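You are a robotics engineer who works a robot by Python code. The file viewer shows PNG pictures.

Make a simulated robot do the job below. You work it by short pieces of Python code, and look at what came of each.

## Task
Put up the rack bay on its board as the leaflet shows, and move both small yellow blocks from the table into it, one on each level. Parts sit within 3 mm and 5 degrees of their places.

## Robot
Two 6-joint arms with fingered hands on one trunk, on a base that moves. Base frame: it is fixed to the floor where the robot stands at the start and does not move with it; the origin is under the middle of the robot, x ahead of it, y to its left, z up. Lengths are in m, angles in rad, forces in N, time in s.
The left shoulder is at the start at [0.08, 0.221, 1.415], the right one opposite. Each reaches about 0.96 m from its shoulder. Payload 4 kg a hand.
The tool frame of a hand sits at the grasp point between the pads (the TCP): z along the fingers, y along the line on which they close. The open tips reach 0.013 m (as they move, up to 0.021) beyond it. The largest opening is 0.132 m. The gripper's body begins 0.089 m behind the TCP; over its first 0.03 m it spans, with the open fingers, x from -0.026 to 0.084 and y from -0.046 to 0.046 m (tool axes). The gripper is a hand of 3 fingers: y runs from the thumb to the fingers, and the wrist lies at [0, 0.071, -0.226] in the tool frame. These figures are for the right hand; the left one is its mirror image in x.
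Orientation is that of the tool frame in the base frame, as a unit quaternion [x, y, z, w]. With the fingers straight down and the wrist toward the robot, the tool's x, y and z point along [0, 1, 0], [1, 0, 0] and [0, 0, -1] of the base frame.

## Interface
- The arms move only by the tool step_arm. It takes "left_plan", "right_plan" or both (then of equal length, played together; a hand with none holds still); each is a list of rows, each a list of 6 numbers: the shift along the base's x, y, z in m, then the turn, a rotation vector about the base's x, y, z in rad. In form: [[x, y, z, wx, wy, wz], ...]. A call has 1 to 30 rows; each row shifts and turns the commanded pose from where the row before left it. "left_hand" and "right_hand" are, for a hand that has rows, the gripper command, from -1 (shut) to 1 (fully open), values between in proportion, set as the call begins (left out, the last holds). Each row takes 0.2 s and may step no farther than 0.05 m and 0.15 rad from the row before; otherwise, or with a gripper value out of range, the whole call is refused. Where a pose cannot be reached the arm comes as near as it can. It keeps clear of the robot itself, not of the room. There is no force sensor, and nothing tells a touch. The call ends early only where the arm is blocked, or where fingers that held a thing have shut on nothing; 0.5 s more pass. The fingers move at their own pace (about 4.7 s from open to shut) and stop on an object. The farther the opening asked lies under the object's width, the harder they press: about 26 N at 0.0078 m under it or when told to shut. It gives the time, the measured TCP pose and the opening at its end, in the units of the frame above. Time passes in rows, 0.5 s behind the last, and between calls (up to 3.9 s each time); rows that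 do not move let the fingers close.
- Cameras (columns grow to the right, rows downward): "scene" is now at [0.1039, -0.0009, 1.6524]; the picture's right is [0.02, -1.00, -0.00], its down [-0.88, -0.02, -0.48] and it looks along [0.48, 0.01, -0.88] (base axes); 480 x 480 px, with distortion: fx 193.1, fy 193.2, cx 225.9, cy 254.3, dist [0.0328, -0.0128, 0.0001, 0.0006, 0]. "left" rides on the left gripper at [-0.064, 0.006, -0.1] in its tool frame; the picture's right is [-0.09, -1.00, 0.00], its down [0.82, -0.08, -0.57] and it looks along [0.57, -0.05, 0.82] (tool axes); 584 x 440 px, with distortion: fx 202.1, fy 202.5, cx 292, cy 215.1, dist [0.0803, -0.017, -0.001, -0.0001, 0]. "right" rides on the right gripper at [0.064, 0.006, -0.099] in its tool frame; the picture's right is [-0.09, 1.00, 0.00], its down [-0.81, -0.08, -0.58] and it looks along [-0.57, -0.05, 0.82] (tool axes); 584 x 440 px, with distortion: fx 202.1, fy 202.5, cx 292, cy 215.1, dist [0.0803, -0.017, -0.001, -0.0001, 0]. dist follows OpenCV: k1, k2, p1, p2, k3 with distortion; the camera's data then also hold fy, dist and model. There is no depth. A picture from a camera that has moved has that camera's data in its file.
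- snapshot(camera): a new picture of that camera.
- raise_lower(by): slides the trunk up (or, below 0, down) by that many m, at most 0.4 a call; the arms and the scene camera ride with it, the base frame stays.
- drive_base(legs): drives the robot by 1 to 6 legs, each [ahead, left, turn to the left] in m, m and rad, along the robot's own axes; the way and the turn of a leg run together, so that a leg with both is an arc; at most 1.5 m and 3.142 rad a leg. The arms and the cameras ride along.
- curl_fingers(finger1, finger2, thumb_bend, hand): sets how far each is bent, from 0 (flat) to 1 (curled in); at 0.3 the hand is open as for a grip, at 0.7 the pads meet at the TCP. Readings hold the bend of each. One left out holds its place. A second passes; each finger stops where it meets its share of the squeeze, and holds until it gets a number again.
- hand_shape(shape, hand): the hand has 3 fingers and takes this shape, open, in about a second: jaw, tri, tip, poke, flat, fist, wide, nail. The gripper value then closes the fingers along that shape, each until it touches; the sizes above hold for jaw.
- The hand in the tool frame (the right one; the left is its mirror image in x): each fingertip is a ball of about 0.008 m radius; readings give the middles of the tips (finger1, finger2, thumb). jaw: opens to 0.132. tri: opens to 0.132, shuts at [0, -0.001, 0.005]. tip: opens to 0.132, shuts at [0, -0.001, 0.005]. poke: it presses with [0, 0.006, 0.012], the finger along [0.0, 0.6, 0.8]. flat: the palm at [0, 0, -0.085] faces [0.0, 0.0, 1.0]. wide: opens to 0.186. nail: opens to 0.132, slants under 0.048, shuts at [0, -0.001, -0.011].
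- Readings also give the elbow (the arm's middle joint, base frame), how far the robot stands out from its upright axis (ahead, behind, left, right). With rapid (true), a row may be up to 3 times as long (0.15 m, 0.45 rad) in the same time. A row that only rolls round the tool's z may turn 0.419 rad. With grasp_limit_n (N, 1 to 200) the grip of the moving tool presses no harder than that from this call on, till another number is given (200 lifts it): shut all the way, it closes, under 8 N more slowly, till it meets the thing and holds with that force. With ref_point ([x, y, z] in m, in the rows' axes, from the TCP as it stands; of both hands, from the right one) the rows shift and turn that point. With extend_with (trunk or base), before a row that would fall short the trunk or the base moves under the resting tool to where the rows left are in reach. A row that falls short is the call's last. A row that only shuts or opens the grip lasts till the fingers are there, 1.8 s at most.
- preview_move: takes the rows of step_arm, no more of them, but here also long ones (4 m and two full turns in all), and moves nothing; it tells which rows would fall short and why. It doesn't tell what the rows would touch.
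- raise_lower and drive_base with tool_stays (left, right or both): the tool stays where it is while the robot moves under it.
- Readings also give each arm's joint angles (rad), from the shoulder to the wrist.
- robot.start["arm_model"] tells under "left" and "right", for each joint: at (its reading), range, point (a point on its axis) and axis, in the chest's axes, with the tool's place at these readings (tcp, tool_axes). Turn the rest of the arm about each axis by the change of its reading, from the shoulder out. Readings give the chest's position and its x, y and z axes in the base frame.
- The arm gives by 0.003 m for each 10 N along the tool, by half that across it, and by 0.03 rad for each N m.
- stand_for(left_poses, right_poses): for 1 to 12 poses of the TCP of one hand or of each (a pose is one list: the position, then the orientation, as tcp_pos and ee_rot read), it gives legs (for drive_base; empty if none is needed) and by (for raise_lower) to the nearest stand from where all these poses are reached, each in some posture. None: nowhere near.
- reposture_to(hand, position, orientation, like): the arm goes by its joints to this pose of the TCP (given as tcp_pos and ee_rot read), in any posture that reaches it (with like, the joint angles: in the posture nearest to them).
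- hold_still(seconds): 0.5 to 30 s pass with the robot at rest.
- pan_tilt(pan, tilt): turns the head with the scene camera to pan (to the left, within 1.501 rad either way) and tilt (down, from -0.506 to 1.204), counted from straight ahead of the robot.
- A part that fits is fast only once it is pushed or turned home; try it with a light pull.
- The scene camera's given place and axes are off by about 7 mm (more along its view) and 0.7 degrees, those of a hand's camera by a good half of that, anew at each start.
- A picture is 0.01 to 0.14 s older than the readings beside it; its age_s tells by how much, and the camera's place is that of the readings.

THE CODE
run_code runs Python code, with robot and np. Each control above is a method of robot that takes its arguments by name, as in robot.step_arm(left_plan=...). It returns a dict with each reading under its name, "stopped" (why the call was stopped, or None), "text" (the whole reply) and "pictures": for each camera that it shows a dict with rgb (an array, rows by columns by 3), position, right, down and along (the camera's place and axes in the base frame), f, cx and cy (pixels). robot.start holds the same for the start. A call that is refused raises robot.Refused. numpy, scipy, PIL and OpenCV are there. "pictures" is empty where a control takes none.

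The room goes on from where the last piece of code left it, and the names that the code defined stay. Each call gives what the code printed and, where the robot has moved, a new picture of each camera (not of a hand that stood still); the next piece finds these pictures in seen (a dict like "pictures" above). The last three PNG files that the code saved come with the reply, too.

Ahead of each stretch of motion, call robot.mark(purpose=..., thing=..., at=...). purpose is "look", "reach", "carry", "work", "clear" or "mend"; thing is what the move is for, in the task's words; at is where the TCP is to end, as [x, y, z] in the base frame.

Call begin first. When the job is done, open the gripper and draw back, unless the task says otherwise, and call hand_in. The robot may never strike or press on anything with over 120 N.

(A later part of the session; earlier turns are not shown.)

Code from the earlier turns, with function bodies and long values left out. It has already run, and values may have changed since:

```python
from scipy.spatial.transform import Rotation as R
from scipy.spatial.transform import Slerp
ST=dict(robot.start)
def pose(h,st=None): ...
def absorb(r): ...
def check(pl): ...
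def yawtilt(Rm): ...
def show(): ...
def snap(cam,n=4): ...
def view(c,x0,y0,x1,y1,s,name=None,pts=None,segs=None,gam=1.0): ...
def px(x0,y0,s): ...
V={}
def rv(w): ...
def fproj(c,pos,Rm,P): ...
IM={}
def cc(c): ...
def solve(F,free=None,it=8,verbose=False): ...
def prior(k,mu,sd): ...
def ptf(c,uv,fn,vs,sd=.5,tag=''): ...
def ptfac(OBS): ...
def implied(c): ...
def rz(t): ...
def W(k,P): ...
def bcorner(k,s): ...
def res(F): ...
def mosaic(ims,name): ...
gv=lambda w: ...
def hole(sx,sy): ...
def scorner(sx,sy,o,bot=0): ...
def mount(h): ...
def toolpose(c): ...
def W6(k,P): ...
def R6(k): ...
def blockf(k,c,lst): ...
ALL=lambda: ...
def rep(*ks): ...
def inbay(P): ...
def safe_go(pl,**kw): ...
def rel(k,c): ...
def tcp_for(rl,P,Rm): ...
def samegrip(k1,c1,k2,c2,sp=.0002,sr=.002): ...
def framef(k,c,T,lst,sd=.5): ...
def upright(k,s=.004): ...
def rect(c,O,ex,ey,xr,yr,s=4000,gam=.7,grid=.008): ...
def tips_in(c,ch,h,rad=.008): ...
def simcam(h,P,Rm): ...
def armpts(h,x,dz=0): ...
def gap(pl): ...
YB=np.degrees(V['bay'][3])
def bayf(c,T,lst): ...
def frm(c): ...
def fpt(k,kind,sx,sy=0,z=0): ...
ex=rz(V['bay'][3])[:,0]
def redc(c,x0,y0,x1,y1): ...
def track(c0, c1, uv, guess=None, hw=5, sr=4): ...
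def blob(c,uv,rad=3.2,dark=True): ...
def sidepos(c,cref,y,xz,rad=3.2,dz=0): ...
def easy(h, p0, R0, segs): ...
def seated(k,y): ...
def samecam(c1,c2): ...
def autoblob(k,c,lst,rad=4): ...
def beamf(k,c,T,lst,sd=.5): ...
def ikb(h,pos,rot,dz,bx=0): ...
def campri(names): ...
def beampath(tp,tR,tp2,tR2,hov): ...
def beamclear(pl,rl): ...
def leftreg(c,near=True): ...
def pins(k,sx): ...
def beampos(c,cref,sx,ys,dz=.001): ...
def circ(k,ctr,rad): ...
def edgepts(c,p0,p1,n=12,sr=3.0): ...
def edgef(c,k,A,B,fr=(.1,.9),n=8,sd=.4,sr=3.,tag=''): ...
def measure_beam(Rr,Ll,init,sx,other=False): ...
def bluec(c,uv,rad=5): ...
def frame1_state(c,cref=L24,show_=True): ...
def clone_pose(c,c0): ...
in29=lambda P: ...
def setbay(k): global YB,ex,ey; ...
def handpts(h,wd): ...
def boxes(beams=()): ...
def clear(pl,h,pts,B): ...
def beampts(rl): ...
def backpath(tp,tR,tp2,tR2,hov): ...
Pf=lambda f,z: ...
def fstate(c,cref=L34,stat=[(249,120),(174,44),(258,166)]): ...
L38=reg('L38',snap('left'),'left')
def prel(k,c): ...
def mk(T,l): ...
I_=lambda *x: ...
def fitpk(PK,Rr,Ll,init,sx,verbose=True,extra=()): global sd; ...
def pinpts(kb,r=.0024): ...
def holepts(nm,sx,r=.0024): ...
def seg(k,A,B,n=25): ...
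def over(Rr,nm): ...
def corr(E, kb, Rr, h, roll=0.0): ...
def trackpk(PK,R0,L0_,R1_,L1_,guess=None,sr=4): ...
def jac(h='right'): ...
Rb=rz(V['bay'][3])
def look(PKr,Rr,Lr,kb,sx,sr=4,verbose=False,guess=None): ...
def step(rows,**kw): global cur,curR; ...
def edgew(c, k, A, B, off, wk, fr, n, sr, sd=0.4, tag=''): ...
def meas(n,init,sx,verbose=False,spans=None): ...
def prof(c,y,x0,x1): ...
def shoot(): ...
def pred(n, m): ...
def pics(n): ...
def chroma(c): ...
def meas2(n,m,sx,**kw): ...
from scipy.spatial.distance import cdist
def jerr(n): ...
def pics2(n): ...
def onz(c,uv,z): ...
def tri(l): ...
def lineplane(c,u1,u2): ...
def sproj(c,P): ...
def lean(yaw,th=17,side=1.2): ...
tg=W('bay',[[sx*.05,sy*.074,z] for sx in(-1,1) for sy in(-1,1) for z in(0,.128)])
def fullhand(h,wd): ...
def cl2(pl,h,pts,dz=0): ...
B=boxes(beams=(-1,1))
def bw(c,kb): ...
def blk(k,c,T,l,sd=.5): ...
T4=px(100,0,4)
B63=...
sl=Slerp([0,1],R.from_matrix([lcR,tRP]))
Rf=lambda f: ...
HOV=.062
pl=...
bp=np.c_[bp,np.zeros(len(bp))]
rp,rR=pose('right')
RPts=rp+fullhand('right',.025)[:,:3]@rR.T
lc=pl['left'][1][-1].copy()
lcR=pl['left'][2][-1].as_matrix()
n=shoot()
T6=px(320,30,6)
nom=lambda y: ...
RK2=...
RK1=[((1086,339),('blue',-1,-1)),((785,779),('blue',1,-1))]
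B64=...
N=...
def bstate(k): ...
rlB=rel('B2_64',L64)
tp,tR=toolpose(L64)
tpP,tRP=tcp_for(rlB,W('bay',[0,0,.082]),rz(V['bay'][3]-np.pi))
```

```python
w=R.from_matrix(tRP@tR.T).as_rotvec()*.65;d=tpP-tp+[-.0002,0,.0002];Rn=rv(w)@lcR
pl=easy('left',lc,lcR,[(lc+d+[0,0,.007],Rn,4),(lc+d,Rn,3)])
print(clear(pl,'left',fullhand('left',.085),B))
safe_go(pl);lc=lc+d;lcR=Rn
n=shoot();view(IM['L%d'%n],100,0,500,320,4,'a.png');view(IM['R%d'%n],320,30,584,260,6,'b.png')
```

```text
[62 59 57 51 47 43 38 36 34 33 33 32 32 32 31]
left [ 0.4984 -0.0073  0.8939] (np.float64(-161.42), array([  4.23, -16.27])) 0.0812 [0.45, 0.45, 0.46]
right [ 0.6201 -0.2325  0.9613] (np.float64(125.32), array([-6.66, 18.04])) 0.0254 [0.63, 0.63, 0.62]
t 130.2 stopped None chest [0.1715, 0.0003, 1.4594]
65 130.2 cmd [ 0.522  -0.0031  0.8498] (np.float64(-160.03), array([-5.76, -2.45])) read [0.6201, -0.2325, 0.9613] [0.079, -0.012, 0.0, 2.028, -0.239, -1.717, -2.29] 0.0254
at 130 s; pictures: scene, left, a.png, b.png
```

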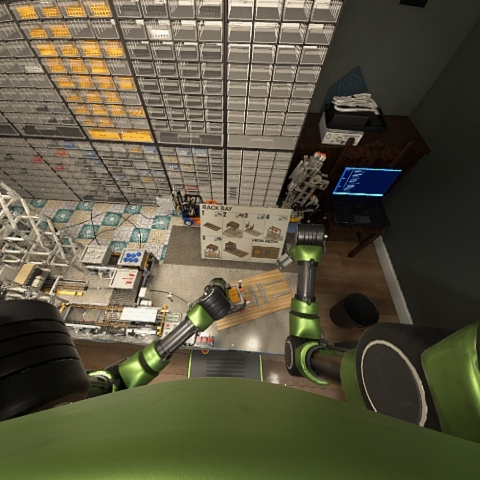

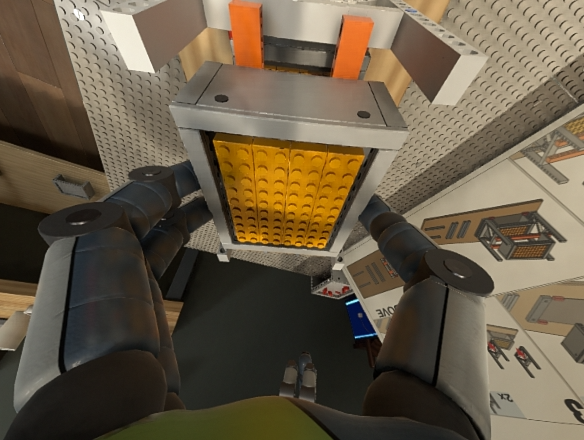

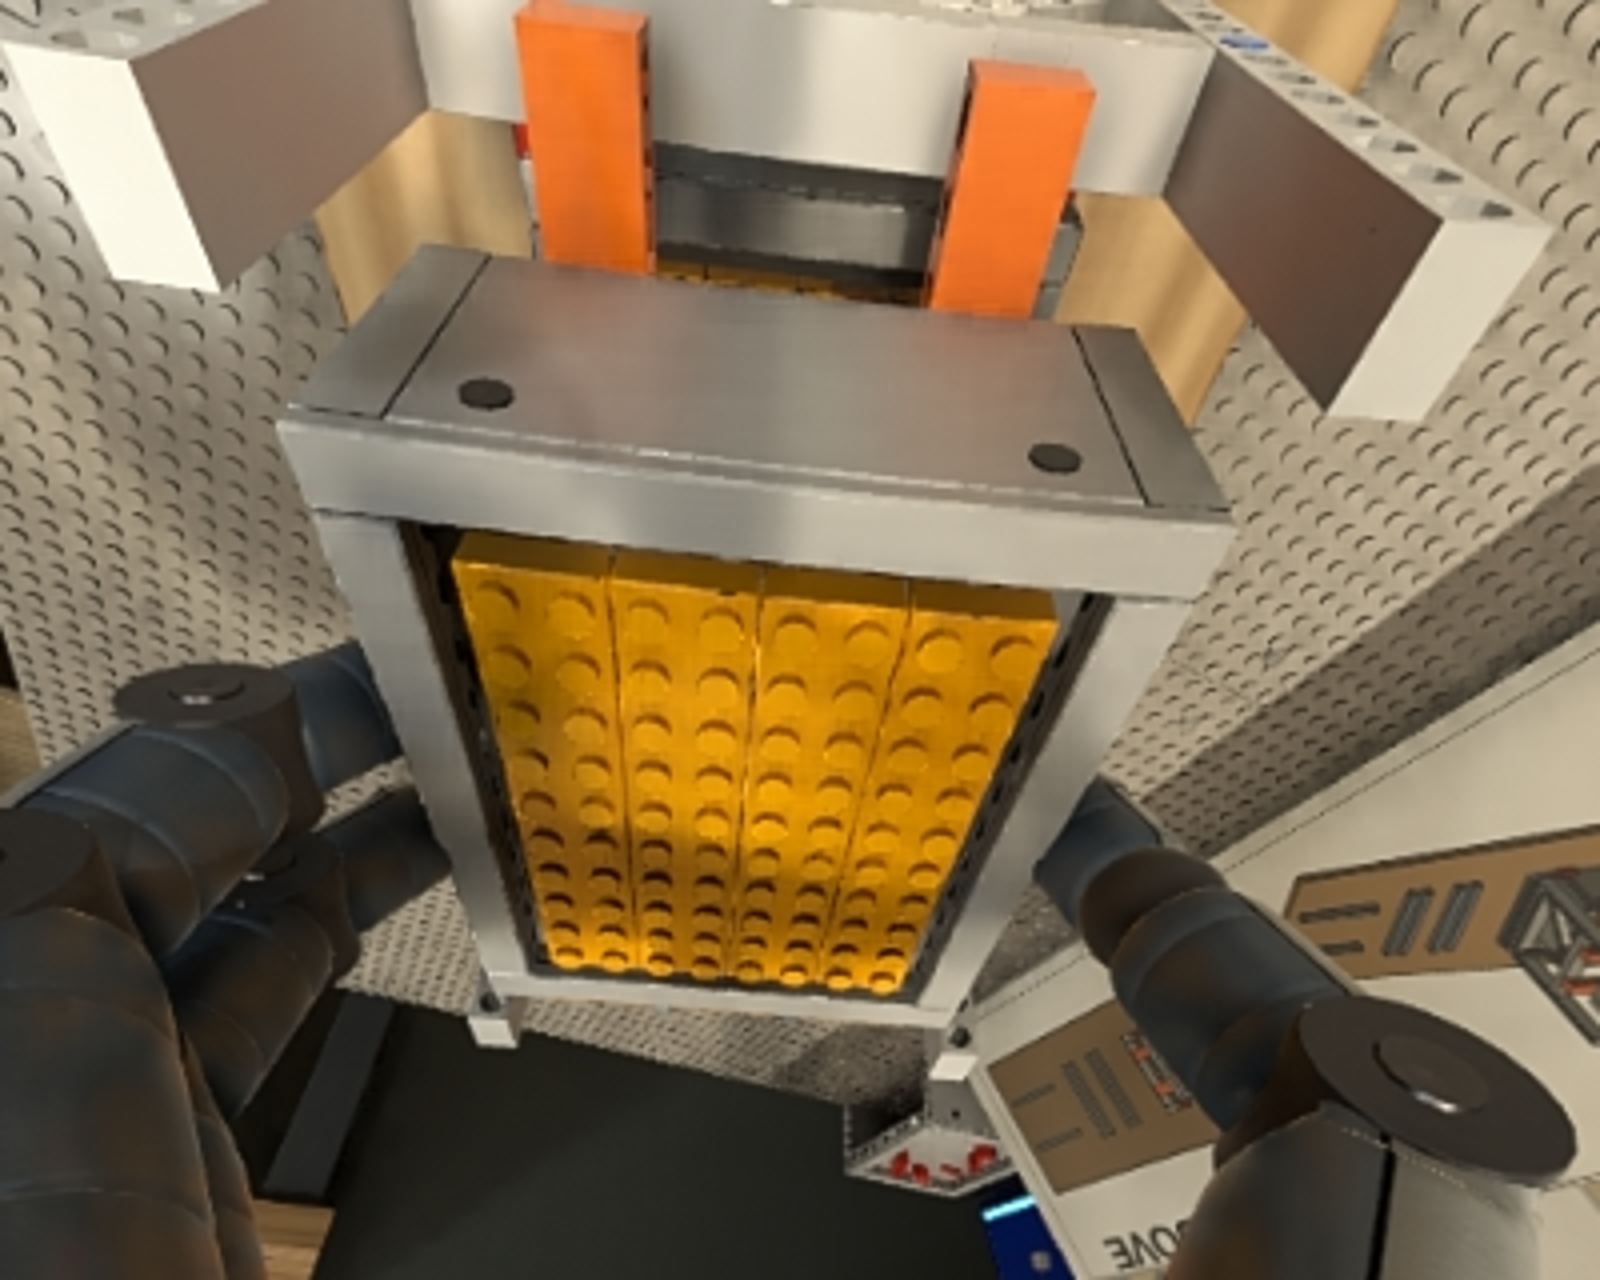

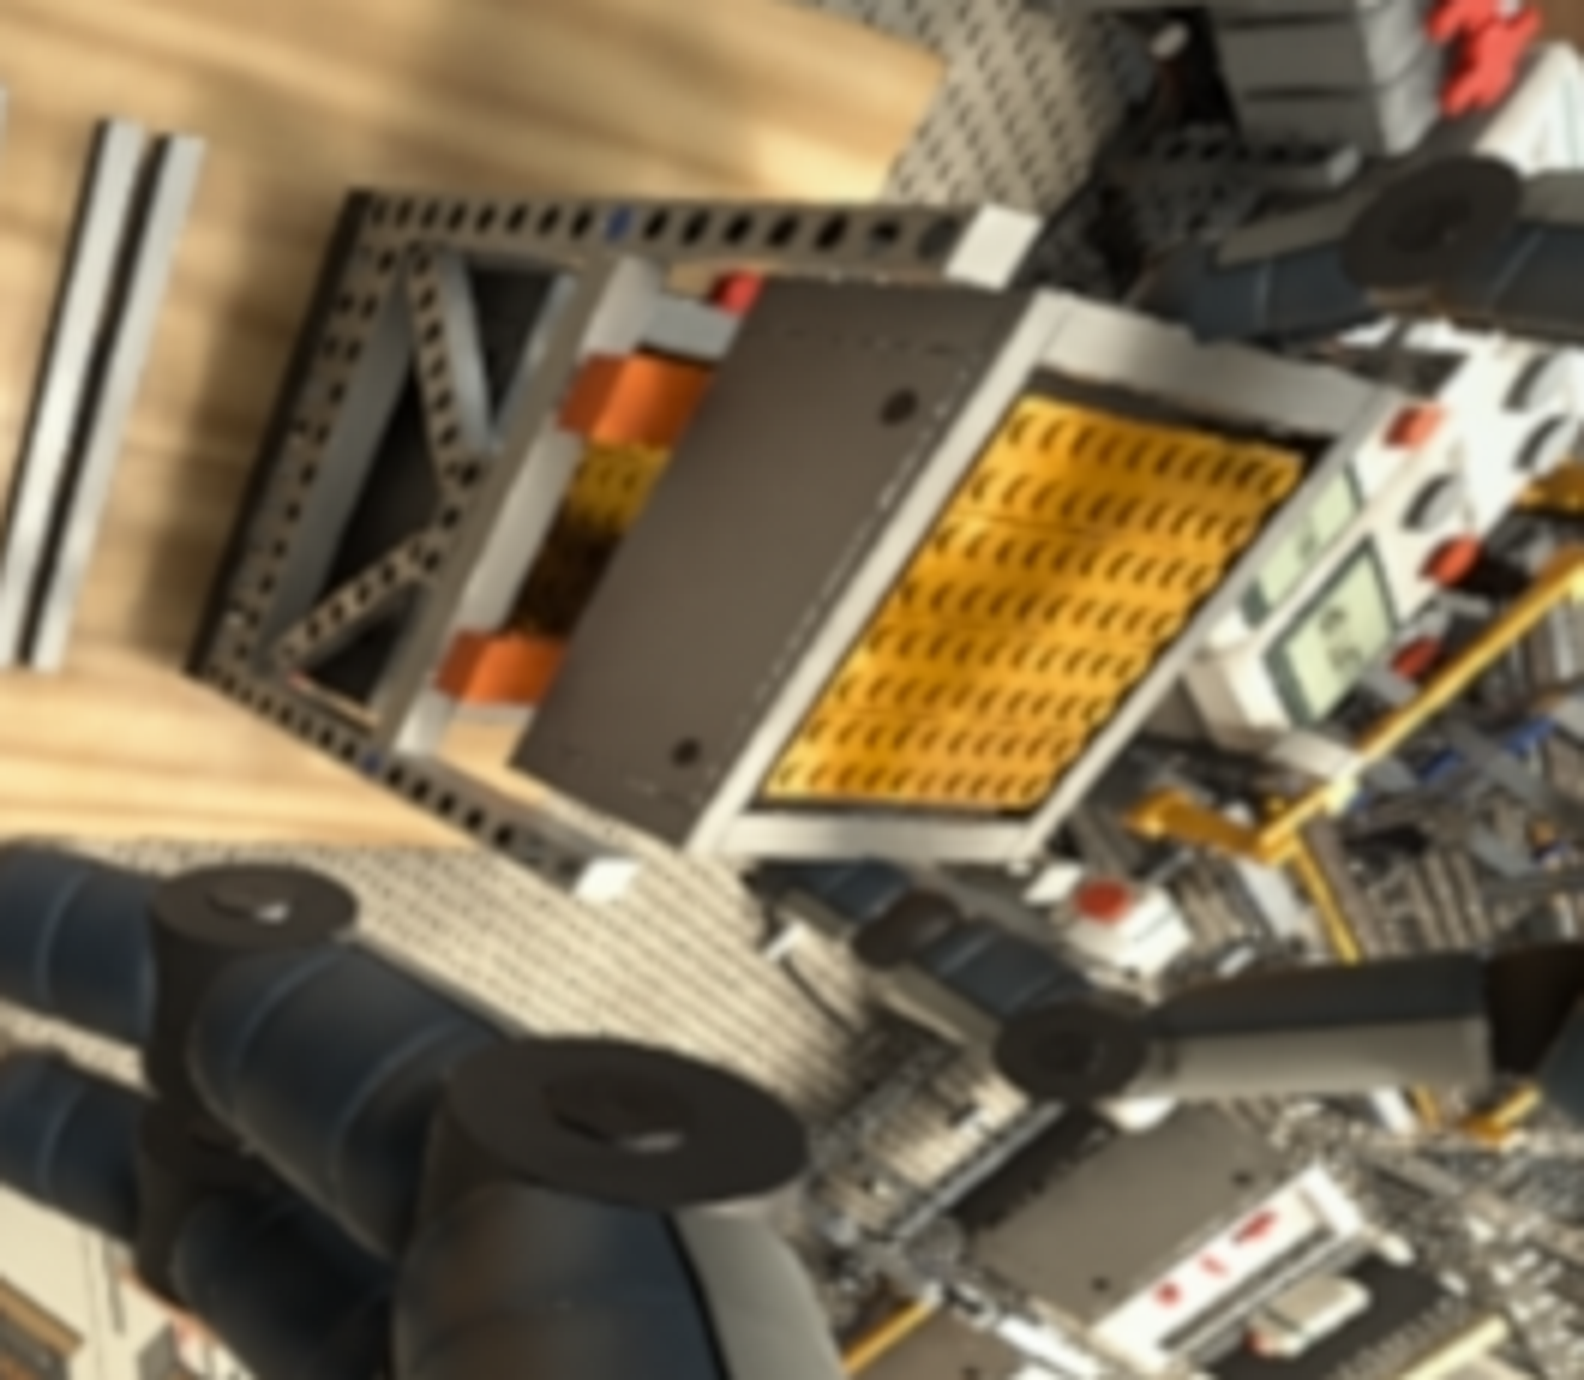

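```python
V['B2_65']=np.r_[W('bay',[0,0,.082]),V['bay'][3]-np.pi,0,0]
for k,sx in(('Mn',-1),('Mf',1)): V[k]=np.r_[W('bay',[sx*.024,0,.072]),V['bay'][3]+np.pi/2,0,0]
N=framef('F2n',R65,T6,RK2)
N+=framef('F1n',L65,T4,[((113,279),('top',-1,-1)),((220,293),('topin',-1,-1)),((130,60),('topin',-1,1)),((430,108),('junc',-1,-1)),((1326,415),('topin',1,-1)),((1422,421),('top',1,-1)),((1442,218),('topin',1,1)),((1551,227),('top',1,1)),((1165,196),('junc',1,-1)),((1215,49),('junc',1,1))])
N+=framef('F2n',L65,T4,[((477,1046),('top',-1,-1)),((518,1049),('topin',-1,-1)),((927,1079),('topin',1,-1)),((965,1081),('top',1,-1))])
N+=beamf('Mn',L65,T4,[((514,17),(1,1,1)),((639,31),(1,-1,1))])+beamf('Mf',L65,T4,[((978,79),(1,1,1)),((1096,91),(1,-1,1))])
N+=blk('B2_65',L65,T4,[((276,428),(1,-1,1)),((1238,528),(-1,-1,1)),((492,997),(1,1,1)),((947,1028),(-1,1,1)),((420,242),(1,-1,0)),((1135,328),(-1,-1,0))])
N+=blk('B2_65',R65,T6,[((508,765),(-1,1,0)),((686,852),(-1,1,1)),((1025,861),(-1,-1,1)),((765,275),(1,1,0)),((1038,289),(1,1,1)),((1404,391),(1,-1,1))])
sd=solve(N+campri(['L65','R65'])+[prior('bd2',[.044,.052,.046],[.0002,.0002,.001])],{'B2_65','n_L65','n_R65','bd2'});rep('B2_65','bd2','n_L65','n_R65')
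print('; '.join('%s %s'%(f['tag'],(f['f']()*.5).round(1)) for f in N if np.abs(f['f']()*.5).max()>.6));bstate('B2_65');print(toolpose(L65)[0],lc)
LE=np.array([.56,.17,1.0]);RE=lean(YB-180+25)
pl=easy('left',lc,lcR,[(lc+[0,0,.045],lcR,3),(LE,RE,7)])
B2b=B+[((0,0,.105),(.044,.052,.023))]
print(clear(pl,'left',fullhand('left',.106),B2b));cl2(pl,'left',fullhand('left',.106));check(pl)
t_l,Rm_l=mount('left');print(fproj(L65,LE+RE@t_l,RE@Rm_l,tg).round())
```

```text
B2_65 [ 0.4989 -0.01    0.8523 -2.8084  0.0038  0.0014] +- [0.0001 0.0002 0.0004 0.0018 0.0026 0.0031] [-160.91    0.22    0.08]
bd2 [0.0437 0.0519 0.0453] +- [0.0001 0.0001 0.0004] 
n_L65 [-0.0012 -0.001  -0.      0.0029 -0.0019  0.0004] +- [0.0002 0.0001 0.0001 0.0011 0.0018 0.0009] [ 0.17 -0.11  0.02]
n_R65 [-0.0001  0.      0.     -0.0001  0.0008  0.0004] +- [0.0006 0.0006 0.0006 0.0022 0.002  0.0019] [-0.    0.05  0.02]
R65 F2n('topin', -1, -1) [-0.3 -0.7]; L65 F1n('top', -1, -1) [-0.1 -0.7]; L65 F1n('topin', 1, -1) [-0.6 -0.4]; L65 F1n('top', 1, 1) [1.  0.2]; L65 F1n('junc', 1, -1) [-1.   0.7]; L65 F2n('top', -1, -1) [ 0.6 -0. ]; L65 Mn[ 1 -1  1] [-0.2  0.8]; L65 Mf[ 1 -1  1] [ 0.9 -0.4]; L65 B2_65(1, -1, 1) [-1.1 -0.6]; L65 B2_65(1, 1, 1) [ 0.8 -0.7]; R65 B2_65(-1, 1, 1) [-0.8 -0.2]
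B2_65 in bay mm [-0.9  0.2 82.4] rot deg [ 0.23  0.01 -0.16]
[ 0.4994 -0.0086  0.8936] [ 0.5003 -0.0076  0.8935]
[  2   4   6   9  15  22  29  34  39  44  50  55  61  69  78  81  87  91  96  98 101]
left leaflet [215 220 229 237 242 243 242 240 238 241 245] 
 block2 [321 324 330 336 332 318 301 286 277 274 275] 
 lowest [0.879 0.888 0.907 0.924 0.935 0.947 0.959 0.969 0.978 0.983 0.985]
left 10 min [-0.84 -0.38  0.    2.07 -0.54 -1.44 -2.14] max [-0.23 -0.33  0.    2.4  -0.4  -1.23 -1.82] end [-0.23 -0.36  0.    2.4  -0.42 -1.44 -2.11]
every row is in reach
left fingertips at the last pose, as now bent (base frame): [[0.518, 0.143, 0.992], [0.534, 0.126, 0.999], [0.596, 0.204, 0.995]]
[[142. 137.]
 [ 92. 193.]
 [140.  36.]
 [ 61.  81.]
 [205. 165.]
 [179. 219.]
 [227.  90.]
 [198. 145.]]
at 130 s; pictures: scene
```

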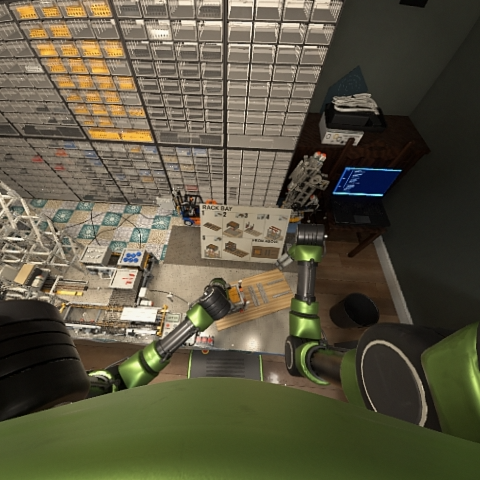

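```python
robot.mark(purpose='clear',thing='second small yellow block',at=[0.57,0.14,1.0])
d=.0005*ex+[0,0,-.0011]
absorb(robot.step_arm(left_plan=[list(map(float,np.r_[d,0,0,0]))]+[[0]*6]*3,left_hand=gv(.11)));lc=lc+d;show()
n=shoot();l,r_=IM['L%d'%n],IM['R%d'%n]
for nm_,u in(('dot1',T6(899,407)),('dot2',T6(685,751)),('corner',T6(508,765)),('blue',T6(619,222)),('post',T6(605,877))): print(nm_,track(R65,r_,u)[0]-u)
view(l,100,0,500,320,4,'a.png');view(r_,320,30,584,260,6,'b.png')
for LE,yw in(([.57,.14,1.0],10),([.58,.13,1.0],0),([.60,.14,1.0],10),([.55,.14,1.0],10)):
    LE=np.array(LE);RE=lean(YB-180+yw);pl=easy('left',lc,lcR,[(lc+[0,0,.045],lcR,3),(LE,RE,6)])
    print(LE,clear(pl,'left',fullhand('left',.11),B2b)[[0,2,4,6,-1]],ikb('left',LE,RE,.045,.167)[0],fproj(L65,LE+RE@t_l,RE@Rm_l,tg).round().tolist())
```

```text
left [ 0.4989 -0.0067  0.8928] (np.float64(-161.42), array([  4.23, -16.27])) 0.1085 [0.37, 0.37, 0.38]
right [ 0.62   -0.2326  0.9614] (np.float64(125.32), array([-6.66, 18.04])) 0.0254 [0.63, 0.63, 0.62]
t 131.4 stopped None chest [0.1715, 0.0001, 1.4593]
66 131.4 cmd [ 0.522  -0.0031  0.8498] (np.float64(-160.03), array([-5.76, -2.45])) read [0.62, -0.2326, 0.9614] [0.079, -0.012, 0.0, 2.028, -0.239, -1.717, -2.29] 0.0254
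dot1 [-0.75   0.875]
dot2 [-0.625  0.75 ]
corner [-0.25   0.375]
blue [0.    0.125]
post [0. 0.]
[0.57 0.14 1.  ] [ 2  6 15 29 95] 0.19 [[179.0, 155.0], [144.0, 210.0], [158.0, 56.0], [92.0, 105.0], [236.0, 170.0], [219.0, 223.0], [241.0, 85.0], [217.0, 140.0]]
[0.58 0.13 1.  ] [ 2  6 15 29 95] 0.23 [[197.0, 166.0], [168.0, 220.0], [163.0, 72.0], [104.0, 124.0], [250.0, 172.0], [236.0, 225.0], [242.0, 85.0], [217.0, 139.0]]
[0.6  0.14 1.  ] [ 2  6 15 29 95] 0.26 [[160.0, 146.0], [118.0, 201.0], [128.0, 36.0], [42.0, 80.0], [221.0, 162.0], [199.0, 216.0], [219.0, 69.0], [183.0, 121.0]]
[0.55 0.14 1.  ] [ 2  6 15 29 97] 0.15 [[191.0, 161.0], [161.0, 215.0], [176.0, 68.0], [122.0, 120.0], [246.0, 174.0], [231.0, 228.0], [255.0, 95.0], [236.0, 151.0]]
at 131 s; pictures: scene, left, a.png, b.png
```

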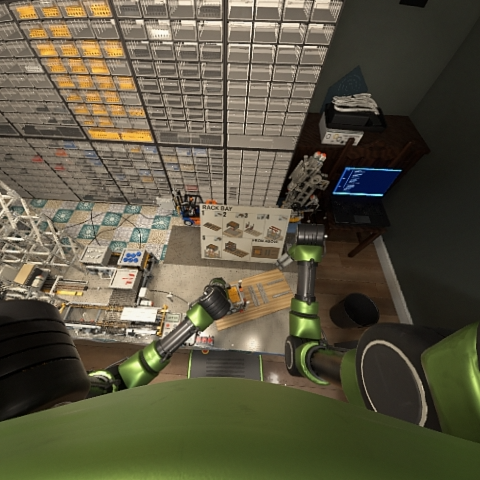

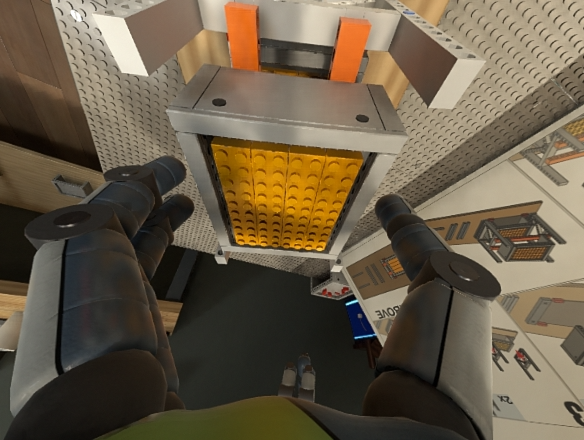

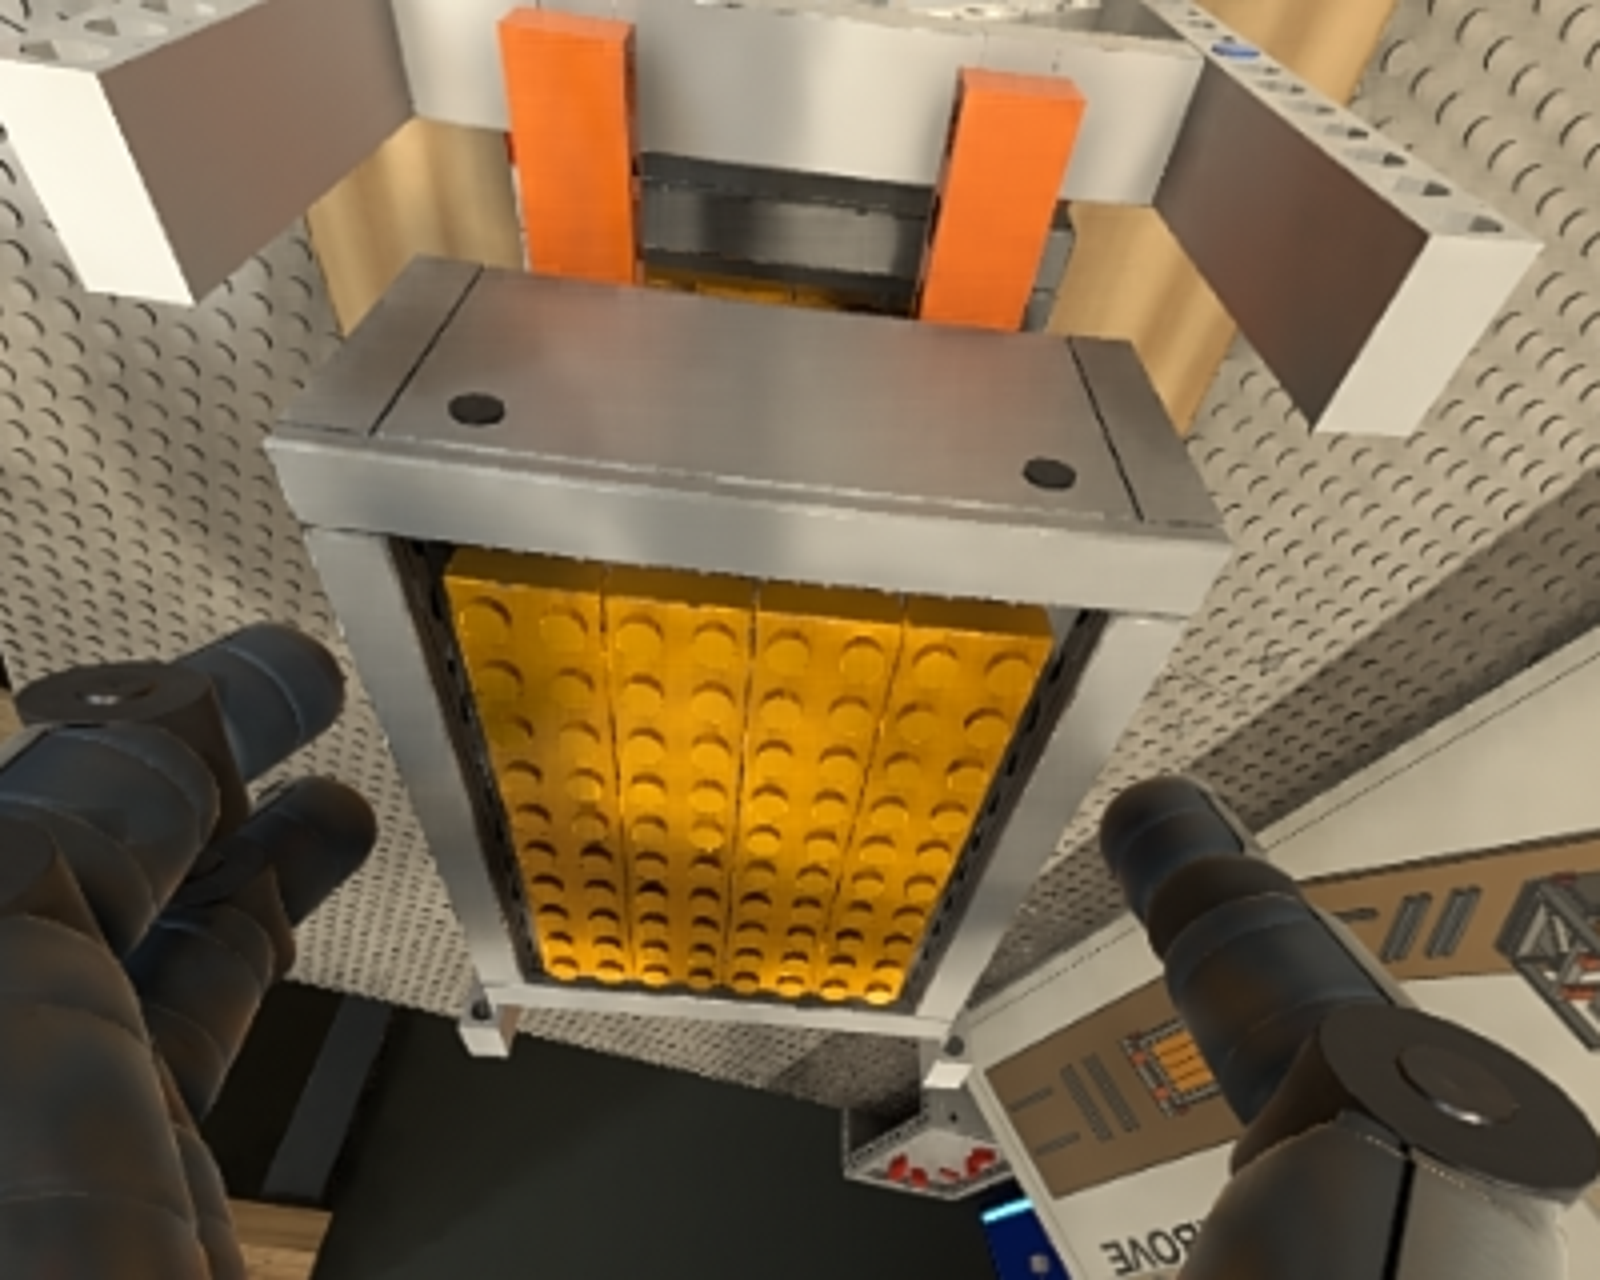

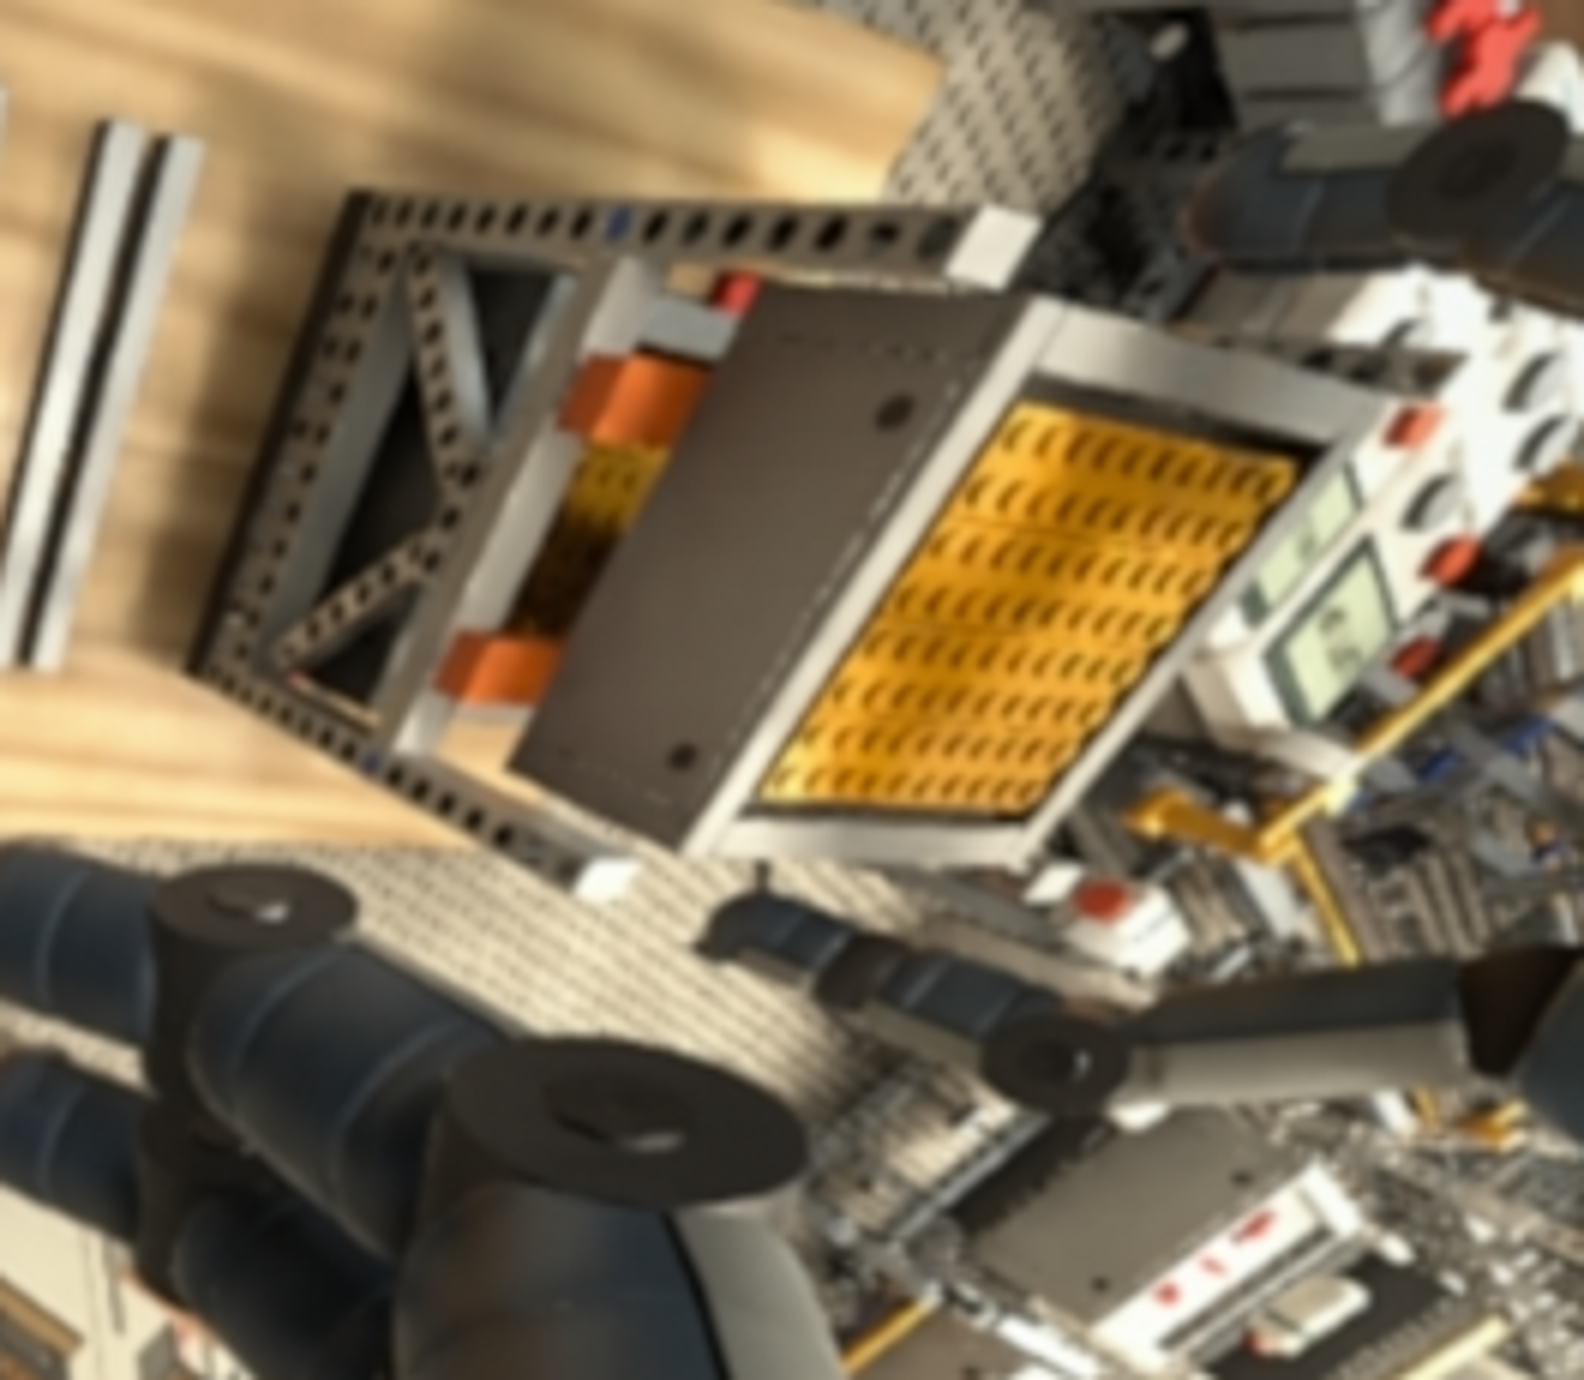

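```python
LE=np.array([.60,.14,1.0]);RE=lean(YB-180+10)
robot.mark(purpose='clear',thing='second small yellow block',at=[0.60,0.14,1.0])
pl=easy('left',lc,lcR,[(lc+[0,0,.045],lcR,3),(LE,RE,7)])
safe_go(pl,left_hand=1)
n=shoot();l,r_=IM['L%d'%n],IM['R%d'%n]
for nm_,u in(('dot1',T6(895,412)),('dot2',T6(681,756)),('corner',T6(506,768)),('blue',T6(619,222)),('post',T6(605,877))): print(nm_,track(R66,r_,u)[0]-u)
view(l,10,10,270,230,6,'a.png');view(r_,320,30,584,220,6,'b.png');S67=snap('scene',8);view(S67,100,180,340,360,6,'c.png')
```

```text
left [0.5995 0.1416 1.0004] (np.float64(-151.14), array([  7.39, -15.14])) 0.1305 [0.3, 0.3, 0.31]
right [ 0.62   -0.2325  0.9614] (np.float64(125.32), array([-6.66, 18.04])) 0.0254 [0.63, 0.63, 0.62]
t 133.9 stopped None chest [0.1718, 0.0003, 1.4593]
67 133.9 cmd [ 0.522  -0.0031  0.8498] (np.float64(-160.03), array([-5.76, -2.45])) read [0.62, -0.2325, 0.9614] [0.079, -0.014, 0.0, 2.03, -0.239, -1.717, -2.29] 0.0254
dot1 [ 0.    -0.125]
dot2 [0. 0.]
corner [0.125 0.25 ]
blue [-0.125  0.25 ]
post [ 0.125 -0.125]
at 134 s; pictures: scene, left, a.png, b.png, c.png
```

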